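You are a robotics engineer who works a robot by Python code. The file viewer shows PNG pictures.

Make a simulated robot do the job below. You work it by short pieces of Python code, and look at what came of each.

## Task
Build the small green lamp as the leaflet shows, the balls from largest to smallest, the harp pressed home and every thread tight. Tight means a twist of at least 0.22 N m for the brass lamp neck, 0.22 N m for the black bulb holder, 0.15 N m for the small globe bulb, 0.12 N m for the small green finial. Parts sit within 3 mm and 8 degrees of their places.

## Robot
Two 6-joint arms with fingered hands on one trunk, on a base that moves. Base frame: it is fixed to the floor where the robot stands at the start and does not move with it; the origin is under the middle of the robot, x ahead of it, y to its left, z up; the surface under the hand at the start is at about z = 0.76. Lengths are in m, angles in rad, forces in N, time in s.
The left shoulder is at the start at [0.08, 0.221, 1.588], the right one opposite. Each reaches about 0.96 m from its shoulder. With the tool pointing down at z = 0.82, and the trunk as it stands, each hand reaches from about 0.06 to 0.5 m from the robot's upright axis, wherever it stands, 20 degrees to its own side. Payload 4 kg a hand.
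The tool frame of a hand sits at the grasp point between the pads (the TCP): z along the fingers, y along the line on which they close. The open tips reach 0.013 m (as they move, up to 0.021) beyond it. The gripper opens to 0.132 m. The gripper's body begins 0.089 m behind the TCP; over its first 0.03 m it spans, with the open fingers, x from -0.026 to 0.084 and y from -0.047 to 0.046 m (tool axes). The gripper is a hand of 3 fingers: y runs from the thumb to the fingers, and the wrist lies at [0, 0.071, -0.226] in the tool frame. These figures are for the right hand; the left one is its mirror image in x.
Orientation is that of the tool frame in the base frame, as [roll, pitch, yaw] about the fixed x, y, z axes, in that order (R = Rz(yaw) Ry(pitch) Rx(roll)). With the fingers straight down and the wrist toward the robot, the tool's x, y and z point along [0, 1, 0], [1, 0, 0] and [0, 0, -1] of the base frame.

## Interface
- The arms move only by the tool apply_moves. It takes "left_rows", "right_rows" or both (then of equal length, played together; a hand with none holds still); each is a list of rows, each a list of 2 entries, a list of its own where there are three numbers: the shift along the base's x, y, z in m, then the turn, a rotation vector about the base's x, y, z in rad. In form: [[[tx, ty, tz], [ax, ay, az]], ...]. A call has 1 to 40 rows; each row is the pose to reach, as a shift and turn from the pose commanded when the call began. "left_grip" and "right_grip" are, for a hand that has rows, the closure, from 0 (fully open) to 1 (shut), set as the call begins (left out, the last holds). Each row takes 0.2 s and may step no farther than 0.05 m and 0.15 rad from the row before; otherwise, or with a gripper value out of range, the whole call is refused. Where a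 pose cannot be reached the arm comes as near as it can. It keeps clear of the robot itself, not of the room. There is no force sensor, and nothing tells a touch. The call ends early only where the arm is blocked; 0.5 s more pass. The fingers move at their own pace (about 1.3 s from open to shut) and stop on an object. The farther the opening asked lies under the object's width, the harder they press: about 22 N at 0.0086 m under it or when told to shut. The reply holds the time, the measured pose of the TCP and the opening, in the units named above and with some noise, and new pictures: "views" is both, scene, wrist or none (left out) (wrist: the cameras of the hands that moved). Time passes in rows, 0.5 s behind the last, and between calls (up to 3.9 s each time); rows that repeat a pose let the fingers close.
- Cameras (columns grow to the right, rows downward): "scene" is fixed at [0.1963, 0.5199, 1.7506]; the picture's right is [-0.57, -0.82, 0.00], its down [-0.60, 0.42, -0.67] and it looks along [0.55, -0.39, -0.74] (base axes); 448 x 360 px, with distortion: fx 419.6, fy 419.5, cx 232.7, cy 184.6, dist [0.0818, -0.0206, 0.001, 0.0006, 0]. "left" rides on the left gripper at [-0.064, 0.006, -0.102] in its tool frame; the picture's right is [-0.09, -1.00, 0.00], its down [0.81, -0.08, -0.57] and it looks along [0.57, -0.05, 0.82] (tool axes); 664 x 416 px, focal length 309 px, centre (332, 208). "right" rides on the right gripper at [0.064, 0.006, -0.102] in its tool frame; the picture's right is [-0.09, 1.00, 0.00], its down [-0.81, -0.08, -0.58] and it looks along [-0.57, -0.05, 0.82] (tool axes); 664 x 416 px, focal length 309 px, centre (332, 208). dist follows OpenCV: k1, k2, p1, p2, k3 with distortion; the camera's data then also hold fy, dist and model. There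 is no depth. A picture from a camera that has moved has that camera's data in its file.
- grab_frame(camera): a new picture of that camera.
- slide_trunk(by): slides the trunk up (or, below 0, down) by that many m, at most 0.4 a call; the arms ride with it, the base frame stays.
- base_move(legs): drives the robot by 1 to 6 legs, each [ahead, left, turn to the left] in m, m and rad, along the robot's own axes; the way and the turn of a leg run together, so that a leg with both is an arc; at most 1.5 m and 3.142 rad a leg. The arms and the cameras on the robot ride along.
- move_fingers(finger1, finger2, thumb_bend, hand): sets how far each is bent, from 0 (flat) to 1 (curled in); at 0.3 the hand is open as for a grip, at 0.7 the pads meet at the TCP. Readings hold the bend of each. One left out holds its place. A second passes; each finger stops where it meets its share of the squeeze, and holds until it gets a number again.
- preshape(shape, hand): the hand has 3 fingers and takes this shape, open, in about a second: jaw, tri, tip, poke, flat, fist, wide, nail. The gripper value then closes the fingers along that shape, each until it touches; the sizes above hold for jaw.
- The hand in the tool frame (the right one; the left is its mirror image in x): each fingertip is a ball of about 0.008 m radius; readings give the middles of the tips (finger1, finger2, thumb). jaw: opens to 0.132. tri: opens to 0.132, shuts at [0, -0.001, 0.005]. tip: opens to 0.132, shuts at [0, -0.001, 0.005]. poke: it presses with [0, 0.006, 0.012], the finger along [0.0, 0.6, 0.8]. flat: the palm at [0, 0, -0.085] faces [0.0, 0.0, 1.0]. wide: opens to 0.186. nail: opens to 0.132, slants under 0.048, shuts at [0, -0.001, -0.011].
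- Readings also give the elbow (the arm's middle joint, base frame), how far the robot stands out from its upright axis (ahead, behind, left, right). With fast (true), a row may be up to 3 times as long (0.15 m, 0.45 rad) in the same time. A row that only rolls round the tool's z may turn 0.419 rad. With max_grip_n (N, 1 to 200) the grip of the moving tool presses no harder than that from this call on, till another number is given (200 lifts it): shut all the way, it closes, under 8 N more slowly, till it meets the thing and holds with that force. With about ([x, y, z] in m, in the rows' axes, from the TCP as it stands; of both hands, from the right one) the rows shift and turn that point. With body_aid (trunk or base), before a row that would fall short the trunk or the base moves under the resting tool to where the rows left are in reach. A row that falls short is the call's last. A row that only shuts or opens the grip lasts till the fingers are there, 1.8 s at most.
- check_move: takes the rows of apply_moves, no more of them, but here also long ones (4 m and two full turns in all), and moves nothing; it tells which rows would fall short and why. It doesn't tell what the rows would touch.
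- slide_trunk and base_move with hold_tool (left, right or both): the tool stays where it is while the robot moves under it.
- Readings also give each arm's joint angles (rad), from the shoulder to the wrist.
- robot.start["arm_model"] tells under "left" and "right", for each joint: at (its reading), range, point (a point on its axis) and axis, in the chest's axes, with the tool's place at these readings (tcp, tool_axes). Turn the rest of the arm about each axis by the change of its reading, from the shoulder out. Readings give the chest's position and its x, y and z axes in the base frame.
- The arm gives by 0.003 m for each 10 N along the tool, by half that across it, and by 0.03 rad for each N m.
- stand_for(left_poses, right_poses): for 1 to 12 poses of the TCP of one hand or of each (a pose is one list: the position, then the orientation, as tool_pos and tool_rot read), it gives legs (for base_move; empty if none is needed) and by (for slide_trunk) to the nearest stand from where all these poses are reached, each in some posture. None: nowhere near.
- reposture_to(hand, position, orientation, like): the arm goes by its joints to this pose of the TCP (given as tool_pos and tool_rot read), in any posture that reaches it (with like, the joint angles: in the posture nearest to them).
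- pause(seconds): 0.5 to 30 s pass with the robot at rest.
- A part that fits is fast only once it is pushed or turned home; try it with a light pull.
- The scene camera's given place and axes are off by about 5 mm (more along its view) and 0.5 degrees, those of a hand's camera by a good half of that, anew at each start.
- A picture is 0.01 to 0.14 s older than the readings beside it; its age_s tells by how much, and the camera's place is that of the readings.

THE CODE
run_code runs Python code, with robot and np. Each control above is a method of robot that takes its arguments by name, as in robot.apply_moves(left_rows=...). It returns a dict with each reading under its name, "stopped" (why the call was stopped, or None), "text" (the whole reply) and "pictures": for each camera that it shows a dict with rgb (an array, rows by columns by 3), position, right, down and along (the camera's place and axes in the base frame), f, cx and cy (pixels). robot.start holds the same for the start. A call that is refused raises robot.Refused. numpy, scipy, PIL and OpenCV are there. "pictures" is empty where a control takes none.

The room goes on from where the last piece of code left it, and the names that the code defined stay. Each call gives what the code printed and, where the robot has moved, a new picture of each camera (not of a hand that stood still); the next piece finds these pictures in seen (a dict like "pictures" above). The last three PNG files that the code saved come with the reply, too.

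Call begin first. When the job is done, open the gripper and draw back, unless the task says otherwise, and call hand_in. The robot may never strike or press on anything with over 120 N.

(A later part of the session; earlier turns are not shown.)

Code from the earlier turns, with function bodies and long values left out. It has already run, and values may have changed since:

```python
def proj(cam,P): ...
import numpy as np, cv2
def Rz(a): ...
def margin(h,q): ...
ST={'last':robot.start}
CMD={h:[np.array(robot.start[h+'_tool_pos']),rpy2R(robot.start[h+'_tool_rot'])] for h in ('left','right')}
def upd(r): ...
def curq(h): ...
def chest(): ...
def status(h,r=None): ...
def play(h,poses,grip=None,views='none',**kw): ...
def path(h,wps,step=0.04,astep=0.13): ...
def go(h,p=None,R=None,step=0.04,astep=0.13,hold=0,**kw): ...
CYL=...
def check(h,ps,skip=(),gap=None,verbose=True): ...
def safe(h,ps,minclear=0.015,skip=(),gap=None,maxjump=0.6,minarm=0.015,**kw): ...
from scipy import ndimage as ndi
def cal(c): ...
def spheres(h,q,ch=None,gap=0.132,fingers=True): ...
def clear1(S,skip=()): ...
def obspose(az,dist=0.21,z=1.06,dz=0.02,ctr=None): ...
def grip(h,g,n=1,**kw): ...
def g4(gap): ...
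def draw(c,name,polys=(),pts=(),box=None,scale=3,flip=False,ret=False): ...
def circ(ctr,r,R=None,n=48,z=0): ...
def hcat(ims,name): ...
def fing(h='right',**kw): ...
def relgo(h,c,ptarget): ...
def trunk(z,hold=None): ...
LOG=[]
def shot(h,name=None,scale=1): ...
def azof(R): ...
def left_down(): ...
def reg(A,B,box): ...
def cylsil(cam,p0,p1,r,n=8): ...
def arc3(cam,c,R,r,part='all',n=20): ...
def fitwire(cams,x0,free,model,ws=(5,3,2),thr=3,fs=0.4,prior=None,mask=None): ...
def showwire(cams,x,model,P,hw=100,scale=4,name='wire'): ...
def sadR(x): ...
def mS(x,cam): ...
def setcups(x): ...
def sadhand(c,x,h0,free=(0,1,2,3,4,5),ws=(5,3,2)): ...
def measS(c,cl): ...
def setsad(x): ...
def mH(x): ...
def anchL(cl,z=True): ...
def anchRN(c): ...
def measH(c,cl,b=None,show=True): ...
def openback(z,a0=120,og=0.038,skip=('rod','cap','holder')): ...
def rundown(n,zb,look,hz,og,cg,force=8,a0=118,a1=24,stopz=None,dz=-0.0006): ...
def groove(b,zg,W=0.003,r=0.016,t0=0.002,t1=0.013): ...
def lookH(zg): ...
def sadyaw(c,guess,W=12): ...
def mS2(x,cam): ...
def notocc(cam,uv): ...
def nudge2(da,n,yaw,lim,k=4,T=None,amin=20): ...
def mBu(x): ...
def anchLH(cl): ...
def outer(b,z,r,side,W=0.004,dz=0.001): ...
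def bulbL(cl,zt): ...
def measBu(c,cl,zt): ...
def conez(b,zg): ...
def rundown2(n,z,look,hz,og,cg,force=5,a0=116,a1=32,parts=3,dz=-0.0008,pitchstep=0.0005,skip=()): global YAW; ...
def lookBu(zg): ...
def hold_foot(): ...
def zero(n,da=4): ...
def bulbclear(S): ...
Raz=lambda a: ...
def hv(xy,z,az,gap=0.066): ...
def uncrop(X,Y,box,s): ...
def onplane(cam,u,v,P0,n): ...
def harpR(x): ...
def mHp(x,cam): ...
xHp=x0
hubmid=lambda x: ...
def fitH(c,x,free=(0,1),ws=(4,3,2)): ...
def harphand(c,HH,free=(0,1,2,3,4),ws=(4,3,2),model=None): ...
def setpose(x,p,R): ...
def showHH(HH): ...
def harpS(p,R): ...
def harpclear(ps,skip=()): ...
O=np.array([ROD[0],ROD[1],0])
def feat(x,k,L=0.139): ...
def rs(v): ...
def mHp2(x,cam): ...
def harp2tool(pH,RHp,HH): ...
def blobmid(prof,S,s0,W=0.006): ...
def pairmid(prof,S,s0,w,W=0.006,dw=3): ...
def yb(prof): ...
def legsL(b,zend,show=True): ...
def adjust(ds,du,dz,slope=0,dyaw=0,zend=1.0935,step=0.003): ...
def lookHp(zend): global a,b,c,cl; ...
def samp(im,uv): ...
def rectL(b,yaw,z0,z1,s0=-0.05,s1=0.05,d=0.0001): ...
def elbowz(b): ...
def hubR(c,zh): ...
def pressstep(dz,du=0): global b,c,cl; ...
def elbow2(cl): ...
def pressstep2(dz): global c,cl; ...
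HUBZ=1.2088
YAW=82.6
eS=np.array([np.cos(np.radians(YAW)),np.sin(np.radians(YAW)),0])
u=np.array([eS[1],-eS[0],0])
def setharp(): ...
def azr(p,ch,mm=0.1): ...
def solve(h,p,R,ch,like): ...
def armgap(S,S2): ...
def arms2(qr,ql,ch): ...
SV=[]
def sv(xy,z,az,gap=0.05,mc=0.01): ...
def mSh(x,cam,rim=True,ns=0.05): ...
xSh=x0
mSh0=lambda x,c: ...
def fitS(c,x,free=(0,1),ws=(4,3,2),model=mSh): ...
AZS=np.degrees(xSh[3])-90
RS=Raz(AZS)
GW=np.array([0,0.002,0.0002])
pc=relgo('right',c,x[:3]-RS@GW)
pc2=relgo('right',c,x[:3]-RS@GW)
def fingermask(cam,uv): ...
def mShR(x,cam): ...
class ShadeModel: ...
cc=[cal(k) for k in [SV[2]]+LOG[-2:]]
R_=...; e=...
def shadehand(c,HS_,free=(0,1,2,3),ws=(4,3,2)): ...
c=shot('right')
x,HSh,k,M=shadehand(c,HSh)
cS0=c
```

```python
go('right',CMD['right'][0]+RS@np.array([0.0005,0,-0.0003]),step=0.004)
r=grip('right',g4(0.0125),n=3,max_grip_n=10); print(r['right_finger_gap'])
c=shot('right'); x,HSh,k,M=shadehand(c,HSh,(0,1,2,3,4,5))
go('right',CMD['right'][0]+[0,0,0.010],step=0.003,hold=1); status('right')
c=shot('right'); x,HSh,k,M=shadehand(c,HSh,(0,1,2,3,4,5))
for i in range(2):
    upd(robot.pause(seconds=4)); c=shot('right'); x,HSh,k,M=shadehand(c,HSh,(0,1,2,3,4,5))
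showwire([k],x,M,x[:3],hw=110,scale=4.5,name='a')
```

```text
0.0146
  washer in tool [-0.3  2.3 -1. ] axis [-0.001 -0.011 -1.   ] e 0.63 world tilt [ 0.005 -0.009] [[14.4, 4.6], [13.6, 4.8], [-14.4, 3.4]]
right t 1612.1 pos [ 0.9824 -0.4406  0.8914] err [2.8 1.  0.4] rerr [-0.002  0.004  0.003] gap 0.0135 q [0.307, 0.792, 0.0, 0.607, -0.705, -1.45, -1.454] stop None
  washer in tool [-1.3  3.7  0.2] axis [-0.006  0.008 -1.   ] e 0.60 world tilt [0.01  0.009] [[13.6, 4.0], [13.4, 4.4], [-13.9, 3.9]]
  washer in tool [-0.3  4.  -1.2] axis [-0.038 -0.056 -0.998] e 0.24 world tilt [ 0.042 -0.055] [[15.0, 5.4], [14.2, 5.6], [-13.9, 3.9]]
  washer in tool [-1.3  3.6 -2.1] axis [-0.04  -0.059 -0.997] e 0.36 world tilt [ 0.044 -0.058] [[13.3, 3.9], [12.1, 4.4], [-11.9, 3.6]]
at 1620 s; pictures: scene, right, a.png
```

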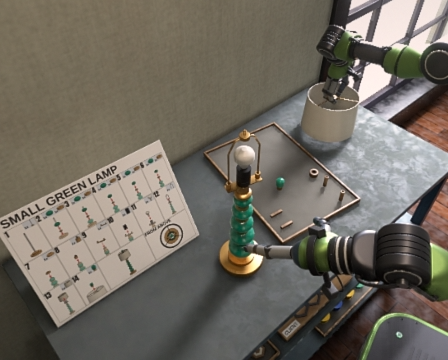

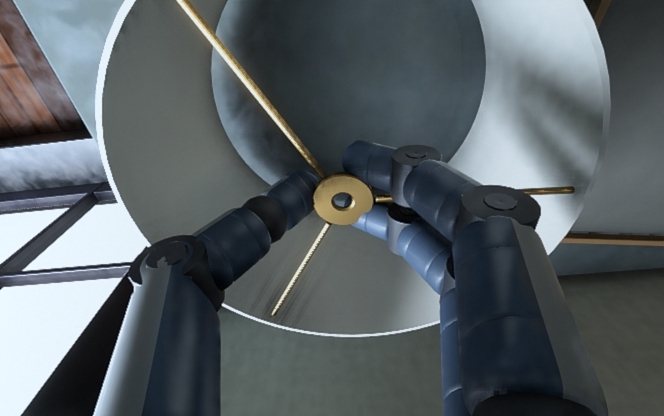

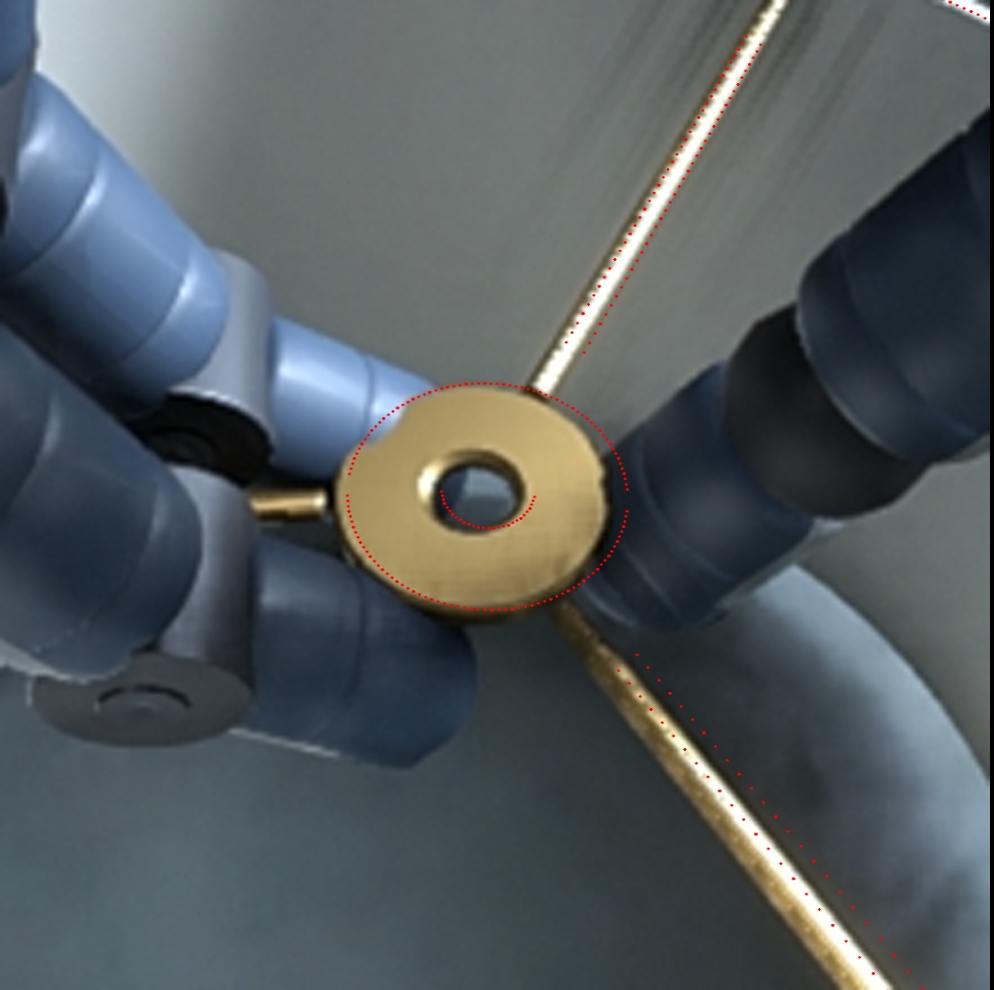

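```python
print(ST['last']['right_bend'],ST['last']['right_fingertips'])
go('right',CMD['right'][0]+[0,0,-0.0135],step=0.002,hold=1); status('right'); print(ST['last']['right_bend'],ST['last']['right_fingertips'])
r=grip('right',g4(0.036),n=3); print(ST['last']['right_bend'],ST['last']['right_fingertips'])
HSh=(np.array([0,0.003,-0.004]),cal(cS0)['tool'][1].T@harpR(xSh))
c=shot('right'); x,HSh,k,M=shadehand(c,HSh,(0,1,2,3),ws=(8,5,3,2)); print(x[:3],np.degrees(x[3]))
showwire([k],x,M,x[:3],hw=110,scale=4.5,name='a')
```

```text
[0.67, 0.68, 0.67] [[0.0124, 0.0133, 0.0039], [-0.012, 0.0121, 0.0044], [0.0001, -0.0119, 0.0036]]
right t 1622.3 pos [ 0.9807 -0.4416  0.8786] err [1.1 0.  1.1] rerr [-0.002  0.004  0.003] gap 0.0129 q [0.307, 0.827, 0.0, 0.499, -0.712, -1.395, -1.405] stop None
[0.66, 0.67, 0.67] [[0.0124, 0.0145, 0.0051], [-0.0118, 0.0141, 0.0049], [-0.0001, -0.0143, 0.0038]]
[0.59, 0.59, 0.59] [[0.0119, 0.0262, 0.0055], [-0.0125, 0.0263, 0.0054], [0.0, -0.0273, 0.004]]
  washer in tool [-0.1  5.1 -2.5] axis [ 0.004 -0.001 -1.   ] e 0.26 world tilt [0.    0.001] [[26.2, 5.5], [26.3, 5.4], [-27.3, 4.0]]
[ 0.9804 -0.4365  0.8808] 97.46533011802849
at 1624 s; pictures: scene, right, a.png
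```

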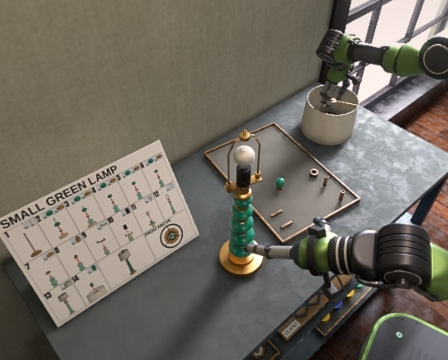

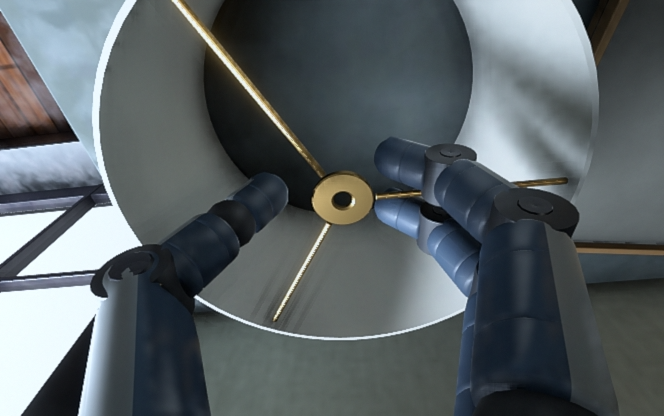

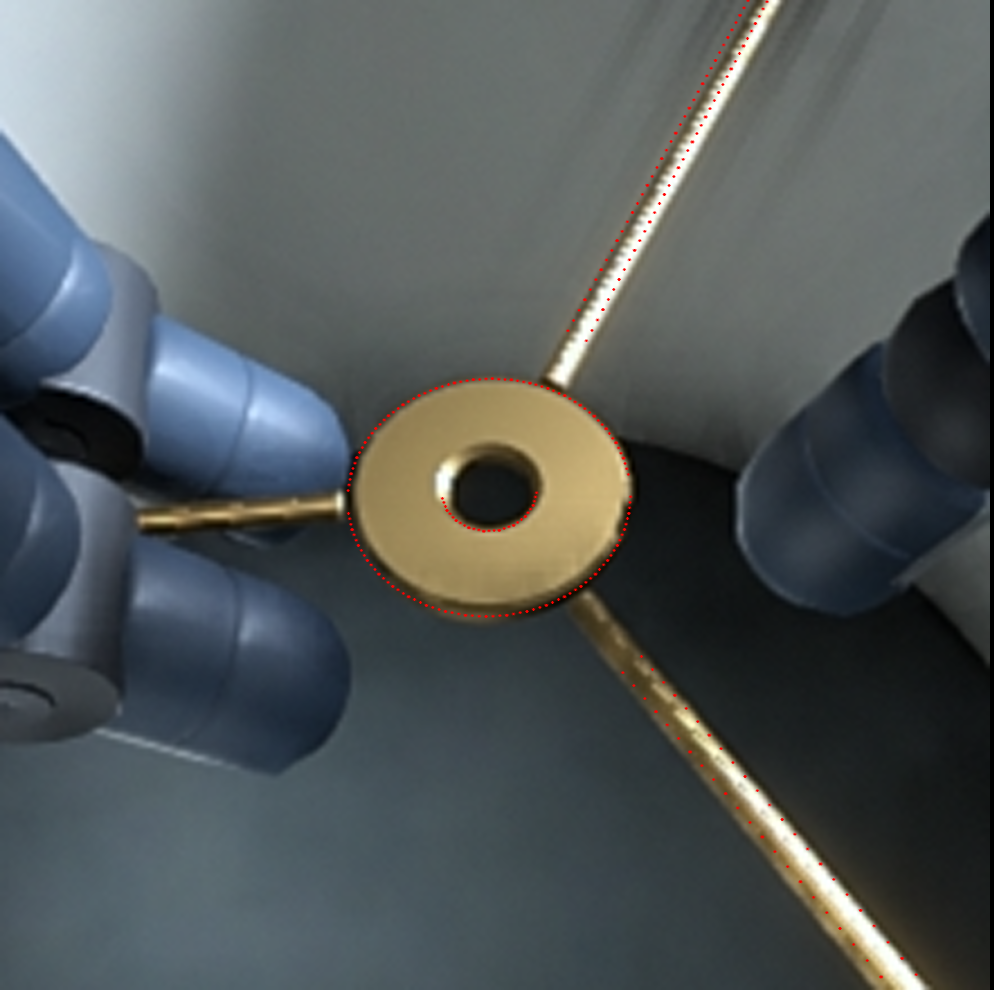

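```python
RS=Raz(np.degrees(x[3])-90); xSh[:4]=x[:4]
go('right',CMD['right'][0]+RS@np.array([0,0.0022,0.006]),RS,step=0.003,hold=1)
HSh=(np.array([0,0.003,-0.0085]),RS.T@harpR(xSh))
c=shot('right'); x,HSh,k,M=shadehand(c,HSh,(0,1,2,3),ws=(5,3,2))
r=grip('right',g4(0.0125),n=3,max_grip_n=15); print(r['right_finger_gap'])
c=shot('right'); x,HSh,k,M=shadehand(c,HSh,(0,1,2,3),ws=(3,2)); im1=draw(k,None,box=(270,130,400,260),scale=7,flip=True,ret=True)
for i in range(5):
    go('right',CMD['right'][0]+[0,0,0.003],step=0.0015,hold=1); c=shot('right'); x,HSh,k,M=shadehand(c,HSh,(0,1,2,3,4,5),ws=(5,3,2)); print('    washer z %.4f'%x[2])
hcat([im1,draw(k,None,box=(270,130,400,260),scale=7,flip=True,ret=True)],'a')
```

```text
washer in tool [-1.   2.6 -9.1] axis [-0. -0. -1.] e 0.43 world tilt [0.005 0.   ] [[26.2, 5.5], [26.3, 5.4], [-27.3, 4.0]]
0.0099
  washer in tool [-0.3  3.1 -8.9] axis [ 0.  0. -1.] e 0.72 world tilt [0.006 0.001] [[11.1, 3.8], [11.2, 4.8], [-10.2, 3.3]]
  washer in tool [ 0.3  4.3 -7.7] axis [-0.018  0.001 -1.   ] e 0.56 world tilt [0.022 0.002] [[14.3, 5.4], [14.2, 4.9], [-15.0, 4.1]]
    washer z 0.8825
  washer in tool [ 0.8  4.7 -4.1] axis [-0.006 -0.01  -1.   ] e 0.34 world tilt [ 0.012 -0.009] [[14.3, 5.4], [13.4, 6.3], [-15.0, 4.1]]
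    washer z 0.8821
  washer in tool [ 0.7  4.  -2.6] axis [-0.006 -0.038 -0.999] e 0.32 world tilt [ 0.01  -0.038] [[14.0, 5.1], [13.4, 6.3], [-15.0, 4.1]]
    washer z 0.8837
  washer in tool [ 0.8  4.2 -2.4] axis [ 0.005 -0.065 -0.998] e 0.23 world tilt [ 0.    -0.063] [[14.0, 5.1], [13.1, 4.7], [-15.0, 4.1]]
    washer z 0.8863
  washer in tool [-0.3  4.2 -1.3] axis [-0.021 -0.09  -0.996] e 0.42 world tilt [ 0.023 -0.089] [[14.5, 4.8], [14.7, 5.8], [-15.0, 4.1]]
    washer z 0.8871
at 1631 s; pictures: scene, right, a.png
```

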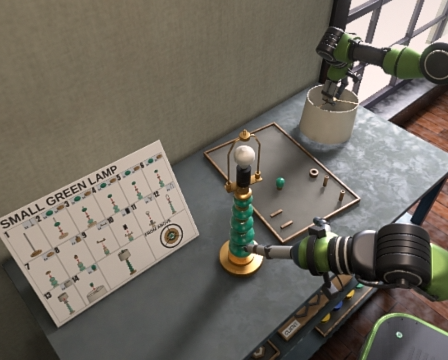

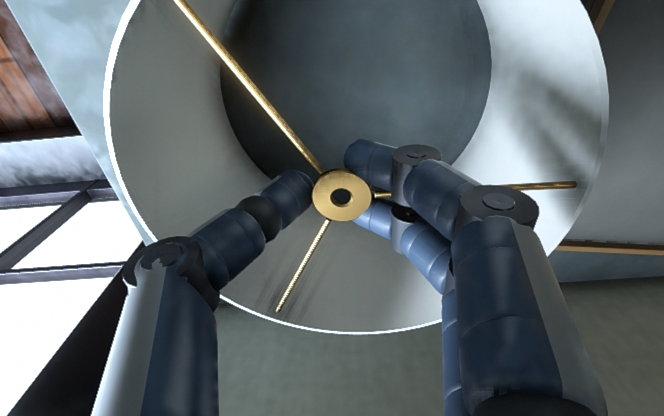

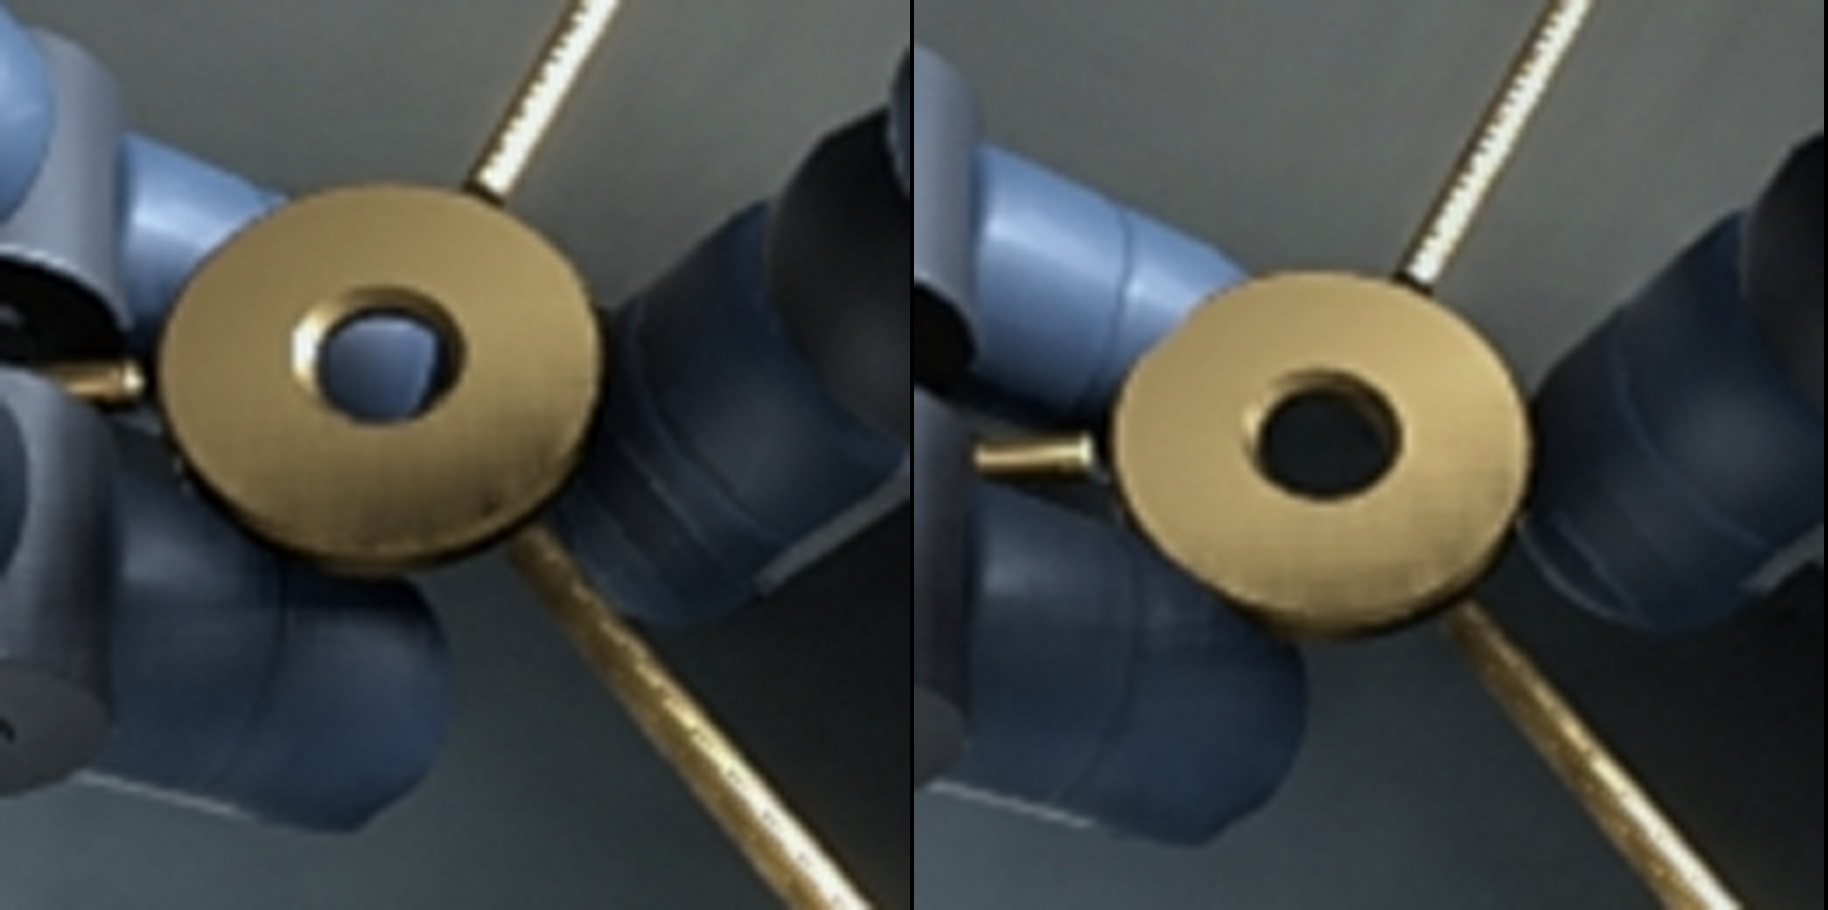

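```python
go('right',CMD['right'][0]+[0,0,-0.016],step=0.002,hold=1)
HSh=(np.array([0,0.004,-0.010]),RS.T@harpR(xSh))
c=shot('right'); x,HSh,k,M=shadehand(c,HSh,(0,1,2,3),ws=(8,5,3,2)); print(x[:3],np.degrees(x[3]))
r=fing('right',finger1=0.685,finger2=0.685,thumb_bend=0.685)
upd(robot.pause(seconds=1.5)); print(ST['last']['right_fingertips'],ST['last']['right_bend'],ST['last']['right_finger_gap'])
c=shot('right'); x,HSh,k,M=shadehand(c,HSh,(0,1,2,3,4,5),ws=(3,2)); im1=draw(k,None,box=(270,130,400,260),scale=7,flip=True,ret=True); print(x[:3])
hcat([im1],'a')
```

```text
washer in tool [ 0.5  4.  -9.6] axis [ 0.  0. -1.] e 0.39 world tilt [0.007 0.003] [[14.5, 4.8], [13.9, 5.8], [-15.0, 4.1]]
[ 0.9799 -0.4361  0.8806] 97.29384173711706
{'finger1': 0.685, 'finger2': 0.685, 'thumb_bend': 0.685} [[0.0127, 0.0113, 0.0051], [-0.0121, 0.0109, 0.0056], [0.0, -0.0139, 0.0036]] [0.68, 0.68, 0.68] 0.0117 None
[[0.0127, 0.0113, 0.0051], [-0.0121, 0.0109, 0.0056], [0.0, -0.0139, 0.0036]] [0.68, 0.68, 0.68] 0.0117
  washer in tool [ 0.   3.7 -9.8] axis [ 0.003 -0.01  -1.   ] e 0.34 world tilt [ 0.004 -0.008] [[11.3, 5.1], [10.9, 5.6], [-13.9, 3.6]]
[ 0.9804 -0.4358  0.8803]
at 1636 s; pictures: scene, right, a.png
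```

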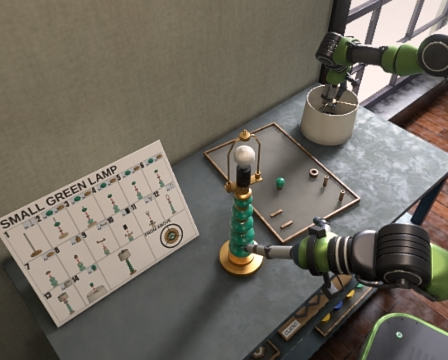

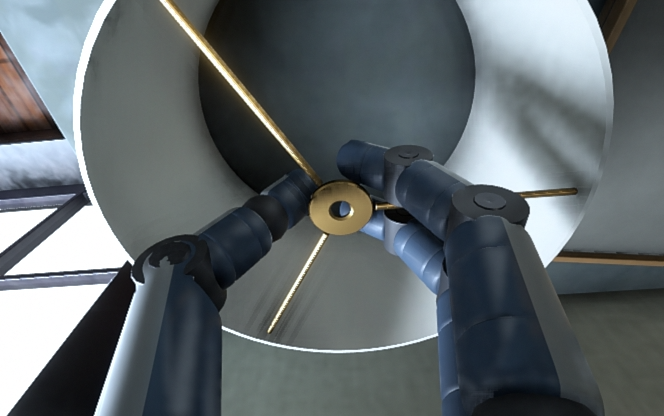

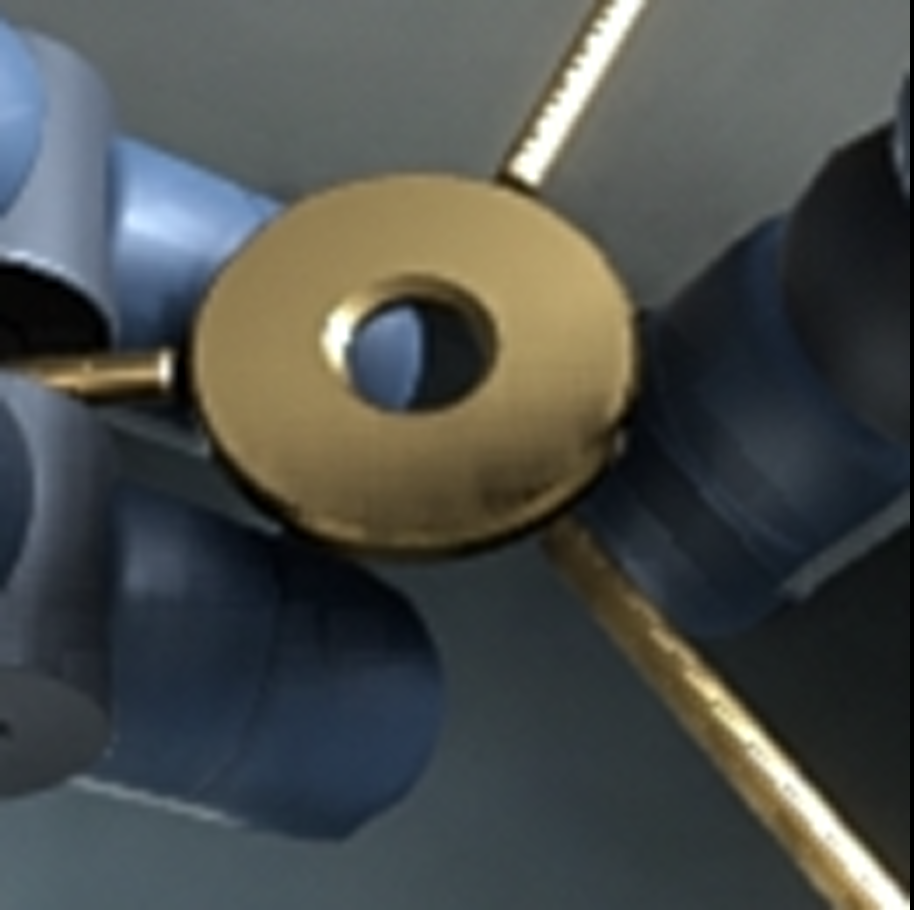

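```python
r=fing('right',thumb_bend=0.702)
for i in range(7):
    go('right',CMD['right'][0]+[0,0,0.003],step=0.0015,hold=1); c=shot('right'); x,HSh,k,M=shadehand(c,HSh,(0,1,2,3,4,5),ws=(5,3,2)); print('    washer z %.4f'%x[2])
im1=draw(k,None,box=(270,130,400,260),scale=7,flip=True,ret=True)
for i in range(2):
    upd(robot.pause(seconds=4)); c=shot('right'); x,HSh,k,M=shadehand(c,HSh,(0,1,2,3,4,5),ws=(5,3,2))
hcat([im1,draw(k,None,box=(270,130,400,260),scale=7,flip=True,ret=True)],'a')
```

```text
{'thumb_bend': 0.702} [[0.0127, 0.0113, 0.0051], [-0.0121, 0.0109, 0.0056], [0.0, -0.0104, 0.0044]] [0.68, 0.68, 0.7] 0.0087 None
  washer in tool [ 0.7  4.7 -9.1] axis [-0.002  0.004 -1.   ] e 0.43 world tilt [0.01  0.004] [[11.3, 5.1], [10.9, 5.6], [-7.9, 3.3]]
    washer z 0.8823
  washer in tool [ 0.7  5.8 -7.5] axis [ 0.003  0.017 -1.   ] e 0.40 world tilt [0.005 0.018] [[11.3, 5.1], [10.9, 5.6], [-7.9, 3.3]]
    washer z 0.8836
  washer in tool [ 1.   6.5 -7.3] axis [-0.016  0.031 -0.999] e 0.70 world tilt [0.025 0.032] [[11.6, 5.7], [11.7, 4.7], [-10.1, 4.4]]
    washer z 0.8870
  washer in tool [-0.3  5.9 -5.9] axis [-0.01  -0.043 -0.999] e 0.38 world tilt [ 0.014 -0.042] [[10.6, 6.3], [11.6, 6.4], [-10.0, 4.4]]
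    washer z 0.8874
  washer in tool [-0.2  5.6 -4.9] axis [-0.008 -0.079 -0.997] e 0.38 world tilt [ 0.011 -0.079] [[10.6, 6.3], [11.6, 6.4], [-10.0, 4.4]]
    washer z 0.8900
  washer in tool [-1.2  6.  -4.8] axis [-0.008 -0.066 -0.998] e 0.55 world tilt [ 0.01  -0.065] [[11.8, 5.2], [11.5, 4.8], [-9.5, 3.9]]
    washer z 0.8932
  washer in tool [-1.1  6.3 -4.7] axis [-0.009 -0.02  -1.   ] e 0.55 world tilt [ 0.015 -0.019] [[11.4, 5.4], [10.8, 5.6], [-8.9, 4.2]]
    washer z 0.8955
  washer in tool [-1.8  6.4 -4.3] axis [-0.06  -0.065 -0.996] e 0.29 world tilt [ 0.06  -0.069] [[10.2, 4.5], [12.1, 6.1], [-8.9, 4.2]]
  washer in tool [-1.8  6.4 -4.3] axis [-0.059 -0.066 -0.996] e 0.38 world tilt [ 0.06  -0.069] [[10.2, 4.5], [12.1, 6.1], [-8.9, 4.2]]
at 1653 s; pictures: scene, right, a.png
```

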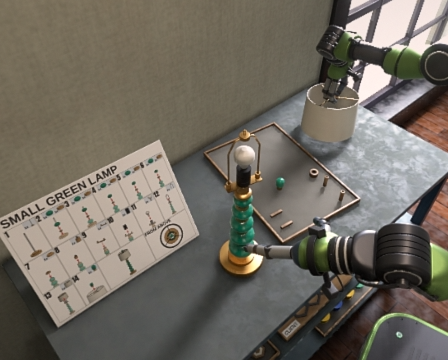

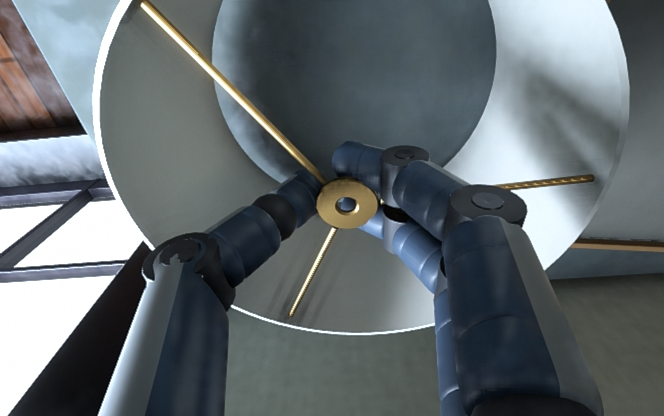

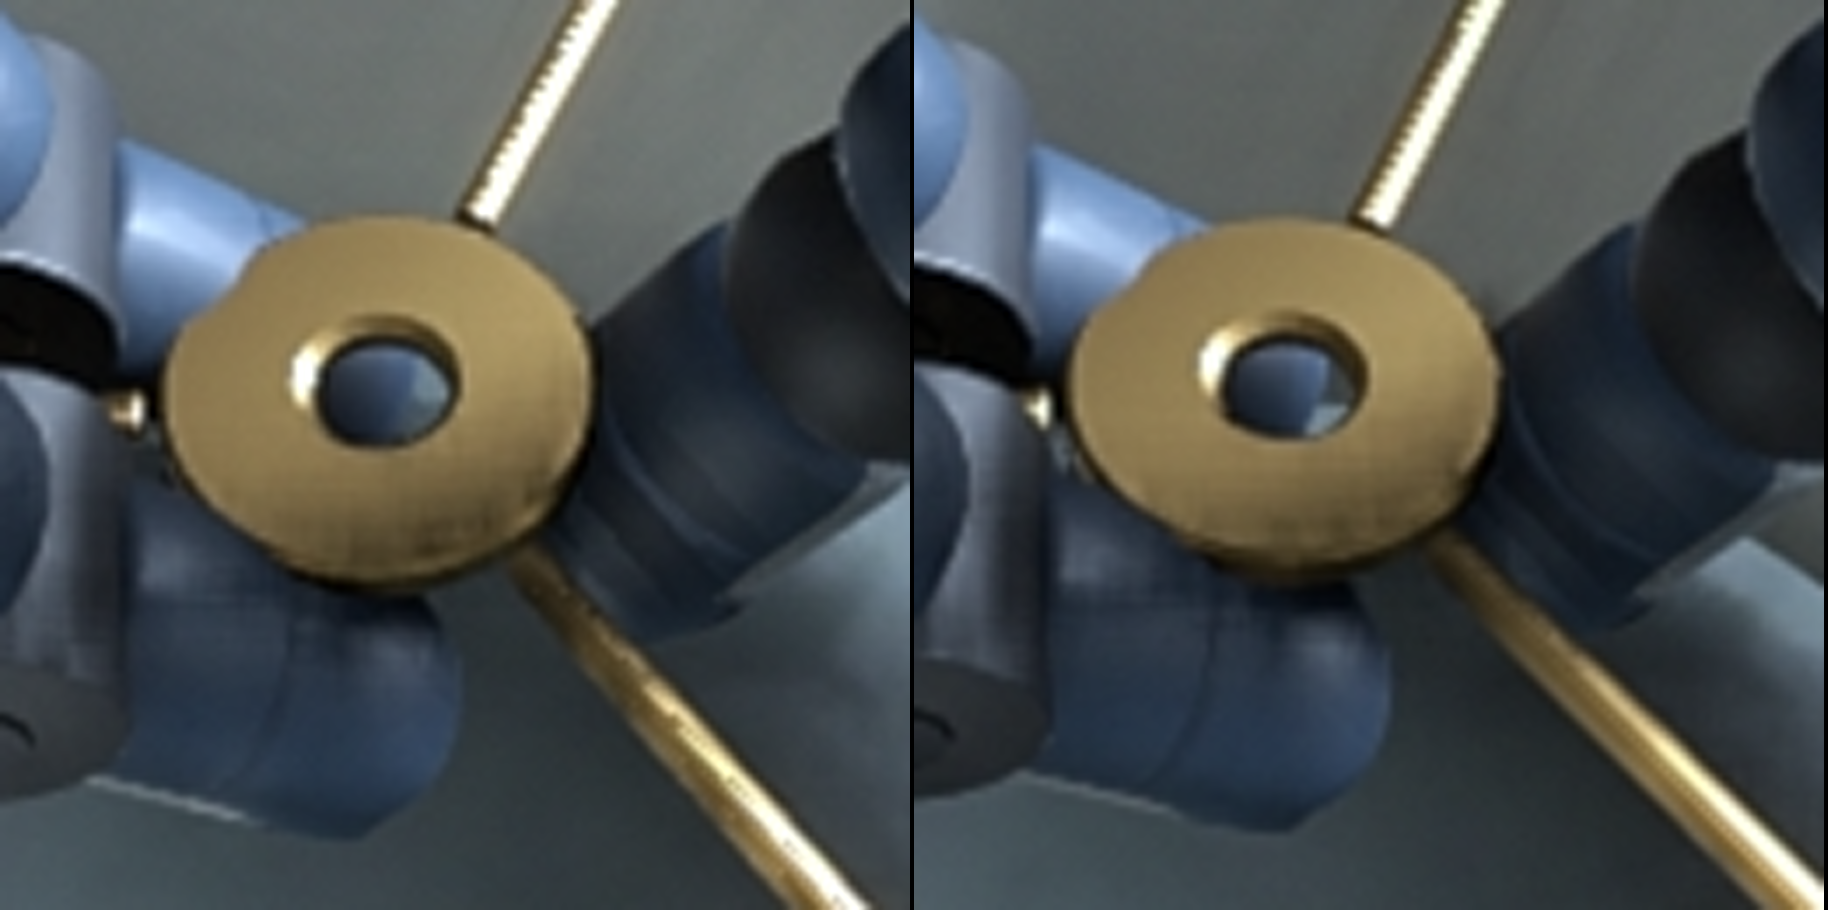

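```python
def smooth(wps,vmax=0.008,amax=0.035,acc=4):
    "rows through the waypoints with eased start and stop"
    P=path('right',[(w[0],w[1],0.001) for w in wps],astep=amax/vmax*0.001); n=len(P); s=0; v=0; out=[]; V=vmax/0.001
    while s<n-1e-6:
        v=min(V,v+V/acc,max(np.sqrt(2*(n-s)*V/acc),V/acc/2)); s=min(n,s+v); out.append(P[min(n-1,max(0,int(round(s))-1))])
    return out
def chk():
    global x,HSh,k,M,c
    c=shot('right'); x,HSh,k,M=shadehand(c,HSh,(0,1,2,3,4,5),ws=(5,3,2)); print('    yaw in hand %.1f  washer'%(np.degrees(x[3])-azof(k['tool'][1])-90),np.round(x[:3],4))
p0,R0=CMD['right']; p0=p0+[0,0,0.008]
play('right',smooth([(p0,R0)])); chk()
play('right',smooth([(p0+[-0.02,0,0],R0)])); play('right',smooth([(p0,R0)])); chk()
play('right',smooth([(p0+[0,0.02,0],R0)])); play('right',smooth([(p0,R0)])); chk()
play('right',smooth([(p0,Rz(0.5)@R0)])); chk()
upd(robot.pause(seconds=3)); chk()
showwire([k],x,M,x[:3],hw=240,scale=2.2,name='a')
```

```text
washer in tool [-1.8  6.4 -4.3] axis [-0.058 -0.066 -0.996] e 0.32 world tilt [ 0.059 -0.069] [[10.2, 4.5], [12.1, 6.1], [-8.9, 4.2]]
    yaw in hand 4.6  washer [ 0.9817 -0.4336  0.9037]
  washer in tool [-1.8  6.5 -4.4] axis [-0.058 -0.065 -0.996] e 0.24 world tilt [ 0.06  -0.069] [[8.6, 3.0], [10.9, 5.6], [-8.9, 4.2]]
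    yaw in hand 4.5  washer [ 0.9817 -0.4337  0.904 ]
  washer in tool [-1.8  6.6 -4.4] axis [-0.059 -0.06  -0.996] e 0.35 world tilt [ 0.06  -0.065] [[8.6, 3.0], [10.9, 5.6], [-8.9, 4.2]]
    yaw in hand 4.4  washer [ 0.9817 -0.433   0.9036]
  washer in tool [-1.8  6.5 -4.5] axis [-0.053 -0.063 -0.997] e 0.29 world tilt [ 0.05  -0.069] [[8.6, 3.0], [10.9, 5.6], [-8.9, 4.2]]
    yaw in hand 4.8  washer [ 0.9774 -0.4334  0.904 ]
  washer in tool [-1.8  6.5 -4.5] axis [-0.056 -0.063 -0.996] e 0.30 world tilt [ 0.053 -0.07 ] [[8.6, 3.0], [10.9, 5.6], [-8.9, 4.2]]
    yaw in hand 4.8  washer [ 0.9773 -0.4334  0.9041]
at 1666 s; pictures: scene, right, a.png
```

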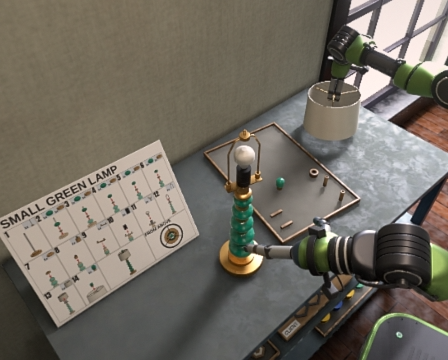

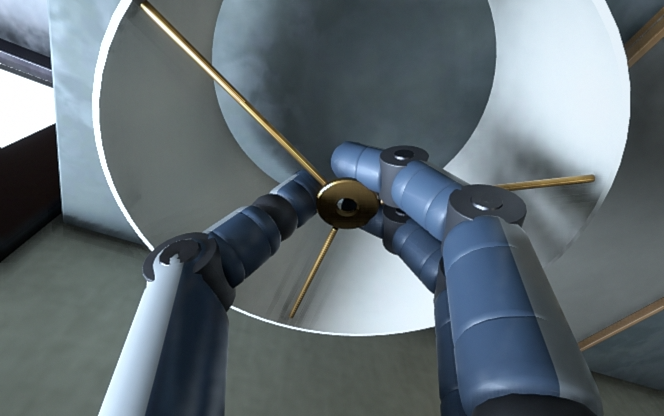

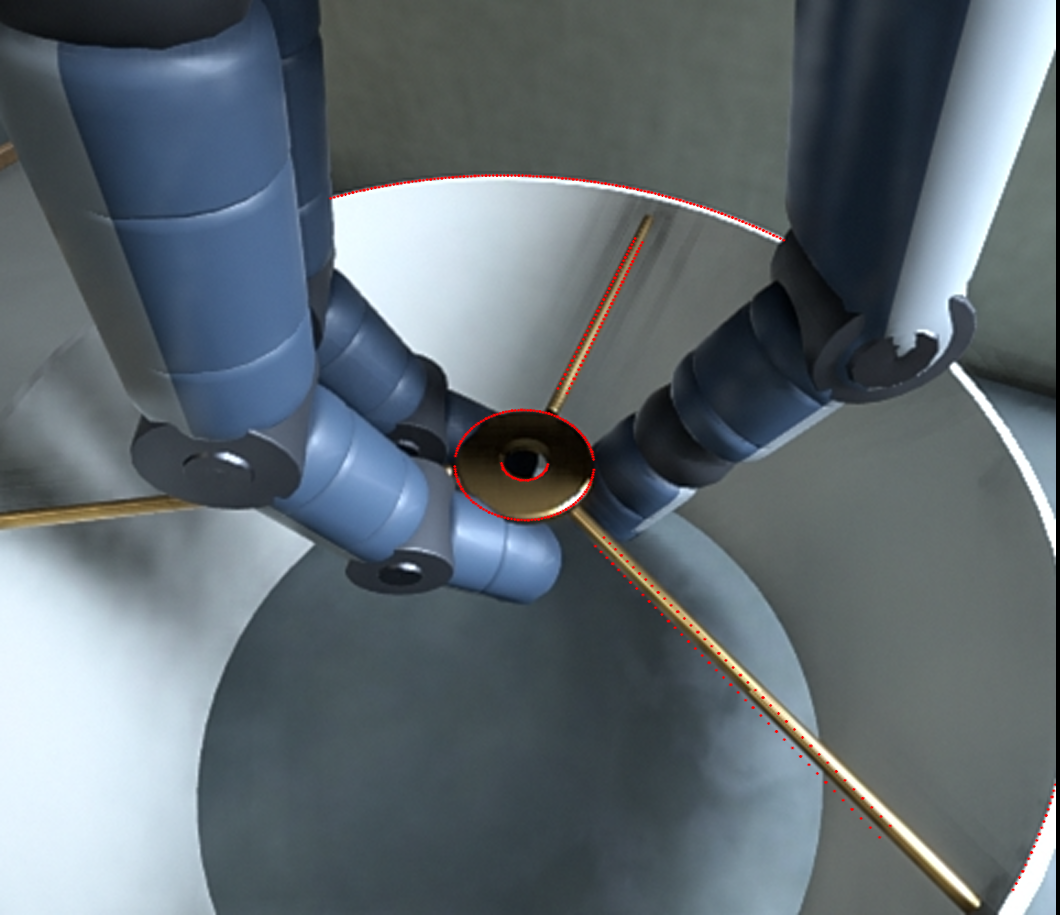

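```python
CYL.pop('shade',None)
p0,R0=CMD['right']; play('right',smooth([(p0+[-0.01,0,0.03],R0)]))
trunk(1.586,hold='left'); chk(); status('right'); status('left')
def shadeclear(ps,dz=0):
    o=[]; L=spheres('left',curq('left')); LP=np.array([s[0] for s in L]); LR=np.array([s[1] for s in L])
    for p,R in ps:
        c_=p+R@HSh[0]; Q=R@HSh[1]; P=np.concatenate([circ(c_+Q[:,2]*z,r,Q,n=24) for z,r in ((0.005,0.087),(-0.04,0.09),(-0.08,0.093),(-0.12,0.096))])
        o.append((clear1([(q,0.001,'shade') for q in P]),float((np.linalg.norm(P[:,None]-LP[None],axis=2)-LR[None]).min())))
    i=int(np.argmin([a[0][0] for a in o])); print('shade clear',o[i][0],i,'left %.3f'%min(a[1] for a in o)); return min(o[i][0][0],min(a[1] for a in o))
R80=Raz(80); pTop=O+[0,0,1.372]-R80@HSh[0]
allp=path('right',[((0.87,-0.24,1.24),Raz(55),0.02),((0.80,-0.05,1.365),Raz(70),0.02),(pTop,R80,0.02)])
check('right',allp,gap=0.008); shadeclear(allp)
```

```text
trunk [0.1907, -0.2754, 1.5862] None
  washer in tool [-2.2  6.2 -4.5] axis [-0.06  -0.061 -0.996] e 0.28 world tilt [ 0.057 -0.067] [[8.6, 3.0], [10.9, 5.6], [-8.9, 4.2]]
    yaw in hand 5.0  washer [ 0.9683 -0.4337  1.0704]
right t 1670.6 pos [ 0.9697 -0.4398  1.0659] err [0. 0. 0.] rerr [0. 0. 0.] gap 0.0064 q [0.318, 0.569, 0.0, 1.119, -0.609, -1.344, -2.056] stop None
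left t 1670.6 pos [0.5204 0.1692 1.0908] err [0. 0. 0.] rerr [0. 0. 0.] gap 0.1315 q [0.377, -0.405, 0.0, 2.089, 0.237, -0.578, -2.37] stop None
chk right n=38 ikerr 0.0000 margin 0.04 jump 0.07 clear 0.130 ('f2nailtip', 'stud', 36) arms 0.199 ('upper', 'other-upper', 37) qend [-0.7   1.1   1.01 -0.69 -1.82 -2.12]
shade clear (0.028130093109499765, 'shade', 'stud') 32 left 0.158
at 1671 s; pictures: scene, right
```

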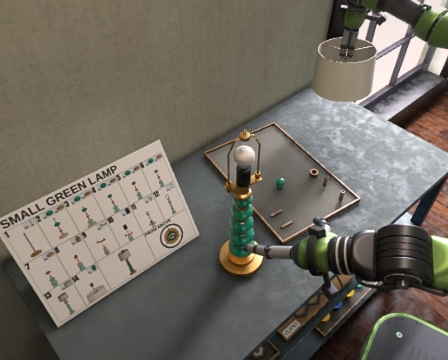

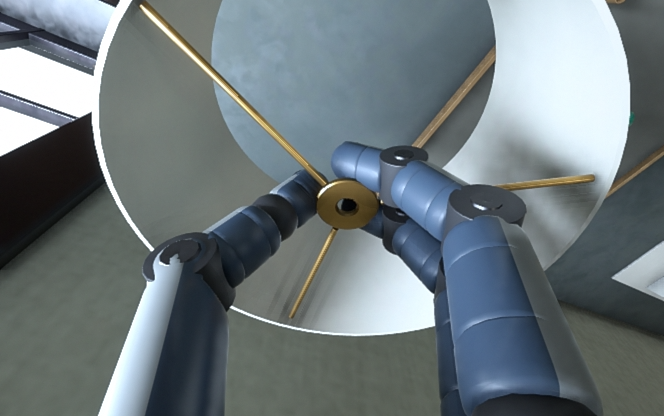

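```python
R82=Raz(82); pTop=O+[0,0,1.366]-R82@HSh[0]
W1=(np.array([0.92,-0.22,1.21]),Raz(62)); W2=(np.array([0.85,-0.02,1.355]),Raz(82)); W3=(pTop,R82)
allp=path('right',[(w[0],w[1],0.02) for w in (W1,W2,W3)])
check('right',allp,gap=0.008); cc_=shadeclear(allp)
for w in (W1,W2,W3):
    ps=smooth([w],vmax=0.010,acc=5); print(len(ps)); safe('right',ps,gap=0.008,minclear=0.02); chk()
    if np.linalg.norm(HSh[0]-[-0.002,0.0064,-0.0044])>0.003: print('moved in hand'); break
status('right'); cl=shot('left')
```

```text
chk right n=38 ikerr 0.0000 margin 0.20 jump 0.05 clear 0.124 ('f2nailtip', 'stud', 36) arms 0.199 ('upper', 'other-upper', 37) qend [-0.7   1.08  1.03 -0.68 -1.8  -2.14]
shade clear (0.02365762839621437, 'shade', 'stud') 32 left 0.155
30
chk right n=30 ikerr 0.0000 margin 0.39 jump 0.02 clear 0.222 ('palm', 'wall', 0) arms 0.289 ('upper', 'other-upper', 29) qend [-0.05  0.63  1.44 -0.56 -1.61 -2.34]
  washer in tool [-3.1  6.6 -1.6] axis [-0.035 -0.052 -0.998] e 0.60 world tilt [ 0.031 -0.056] [[10.6, 6.5], [12.1, 5.0], [-8.7, 3.6]]
    yaw in hand 4.7  washer [ 0.9154 -0.2136  1.2117]
29
chk right n=29 ikerr 0.0000 margin 0.24 jump 0.02 clear 0.229 ('f2nailtip', 'hw2-1', 28) arms 0.263 ('upper', 'other-upper', 28) qend [-0.37  0.93  1.33 -0.55 -1.76 -2.46]
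  washer in tool [-2.9  6.8 -2.5] axis [-0.038 -0.033 -0.999] e 0.65 world tilt [ 0.033 -0.039] [[10.6, 6.5], [12.1, 5.0], [-8.7, 3.6]]
    yaw in hand 3.3  washer [ 0.8437 -0.0142  1.3573]
25
chk right n=25 ikerr 0.0000 margin 0.19 jump 0.02 clear 0.124 ('f2nailtip', 'stud', 21) arms 0.199 ('upper', 'other-upper', 24) qend [-0.7   1.08  1.04 -0.68 -1.81 -2.15]
  washer in tool [-2.4  6.6 -4. ] axis [-0.044  0.022 -0.999] e 0.57 world tilt [0.043 0.017] [[10.1, 6.1], [12.1, 5.0], [-8.7, 3.6]]
    yaw in hand 2.5  washer [0.698  0.1457 1.366 ]
right t 1689.9 pos [0.7038 0.1425 1.3617] err [-0.6  1.2  0.2] rerr [0.002 0.002 0.003] gap 0.0061 q [-0.702, 1.066, 0.0, 1.07, -0.681, -1.819, -2.157] stop None
at 1690 s; pictures: scene, right
```

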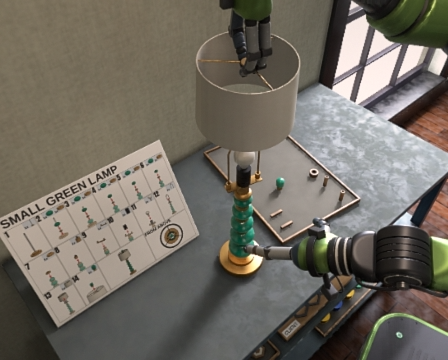

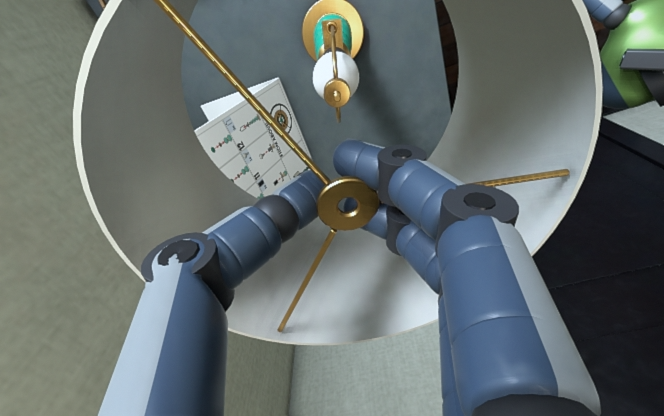

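```python
xHL=xHp.copy(); xHL[:6]=[O[0],O[1],HUBZ,np.radians(YAW),0,0]; xHL[17]=-0.115
def mHtop(x,cam): 
    L=mHp(x,cam); return L[:7]
def studoff(c,x_w,model=mHp,ws=(5,3,2),free=(0,1)):
    k=cal(c); xh,e=fitwire([k],xHL,list(free),model,ws=ws); d=x_w[:3]-(xh[:3]+[0,0,0.012])
    print('  stud at',np.round(xh[:3],4),'e %.2f'%e,'washer-stud along %.1f across %.1f up %.1f'%(d@eS*1e3,d@u*1e3,d[2]*1e3)); return xh,d,k
xh,d,k=studoff(c,x)
ps=smooth([(CMD['right'][0]+[-d[0],-d[1],-0.078],CMD['right'][1])],vmax=0.007); shadeclear(ps); play('right',ps); upd(robot.pause(seconds=1)); chk()
xh,d,k=studoff(c,x)
polys=lambda x_,cam:mHp(xh,cam)+M(x,cam)
showwire([k],x,polys,x[:3]+[0,0,-0.04],hw=110,scale=4.5,name='a')
```

```text
stud at [0.6984 0.1437 1.2088] e 0.37 washer-stud along 1.9 across -0.6 up 145.2
shade clear (0.04782691012229466, 'shade', 'hw0+1') 13 left 0.114
  washer in tool [-0.9  6.7 -6.2] axis [-0.037  0.068 -0.997] e 0.38 world tilt [0.037 0.063] [[10.1, 6.1], [12.1, 5.0], [-6.7, 2.3]]
    yaw in hand 2.3  washer [0.6988 0.1419 1.2903]
  stud at [0.6992 0.1436 1.2088] e 0.38 washer-stud along -1.8 across -0.2 up 69.5
at 1694 s; pictures: scene, right, a.png
```

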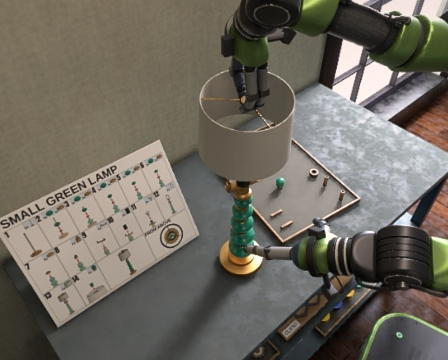

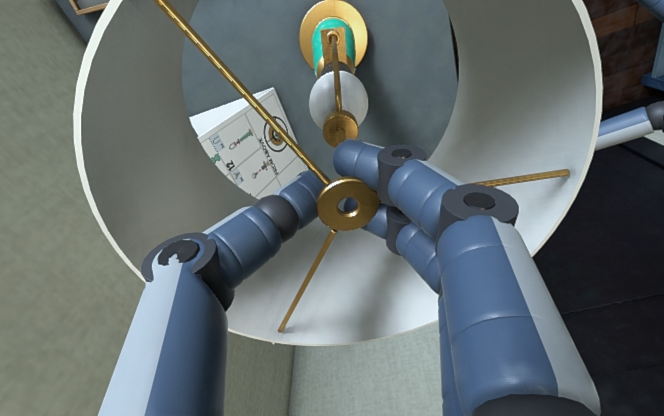

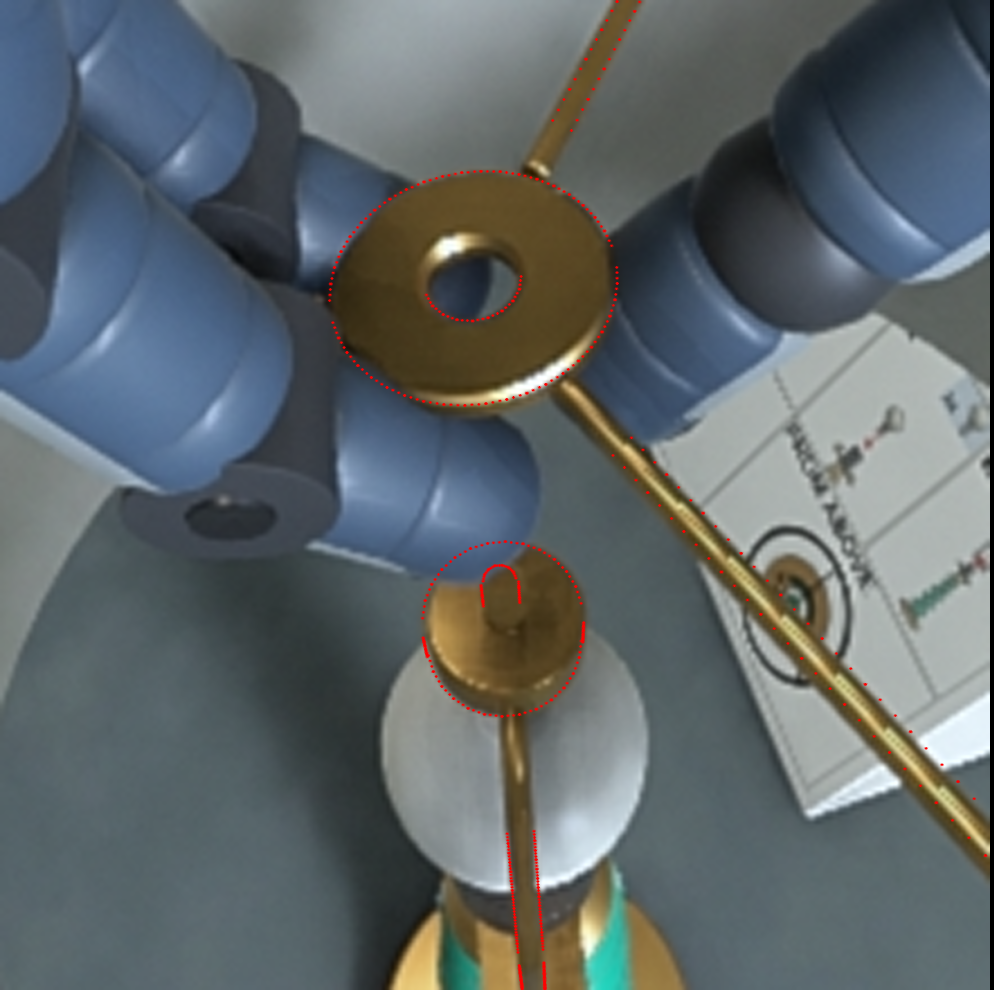

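```python
for az,d_,dz in [(-8,0.235,0.06),(-8,0.22,0.05),(-8,0.235,0.045),(-8,0.25,0.05)]:
    p,R=obspose(az,d_,1.225,dz); ql=solve('left',p,R,chest(),curq('left')); S=spheres('left',ql)
    print(az,d_,dz,np.round(ql,2),round(margin('left',ql),2),arms2(curq('right'),ql,chest()),'radial %.3f'%min(np.hypot(*(s[0][:2]-O[:2]))-s[1] for s in S if s[0][2]<1.33))
```

```text
-8 0.235 0.06 [ 0.12 -0.04  2.37 -0.16 -1.34 -2.13] 0.19 (0.05633591948590342, 'f1tip', 'other-f2j2') radial 0.126
-8 0.22 0.05 [ 0.1  -0.04  2.33 -0.17 -1.28 -2.09] 0.24 (0.04638806788252114, 'f1nailtip', 'other-f2j2') radial 0.113
-8 0.235 0.045 [ 0.14 -0.09  2.36 -0.12 -1.24 -2.1 ] 0.21 (0.05734539062913006, 'f1nailtip', 'other-f2j2') radial 0.125
-8 0.25 0.05 [ 0.17 -0.11  2.4  -0.1  -1.26 -2.13] 0.17 (0.06746582481911159, 'f1nailtip', 'other-f2tip') radial 0.137
at 1694 s; pictures: none, as the robot has not moved
```

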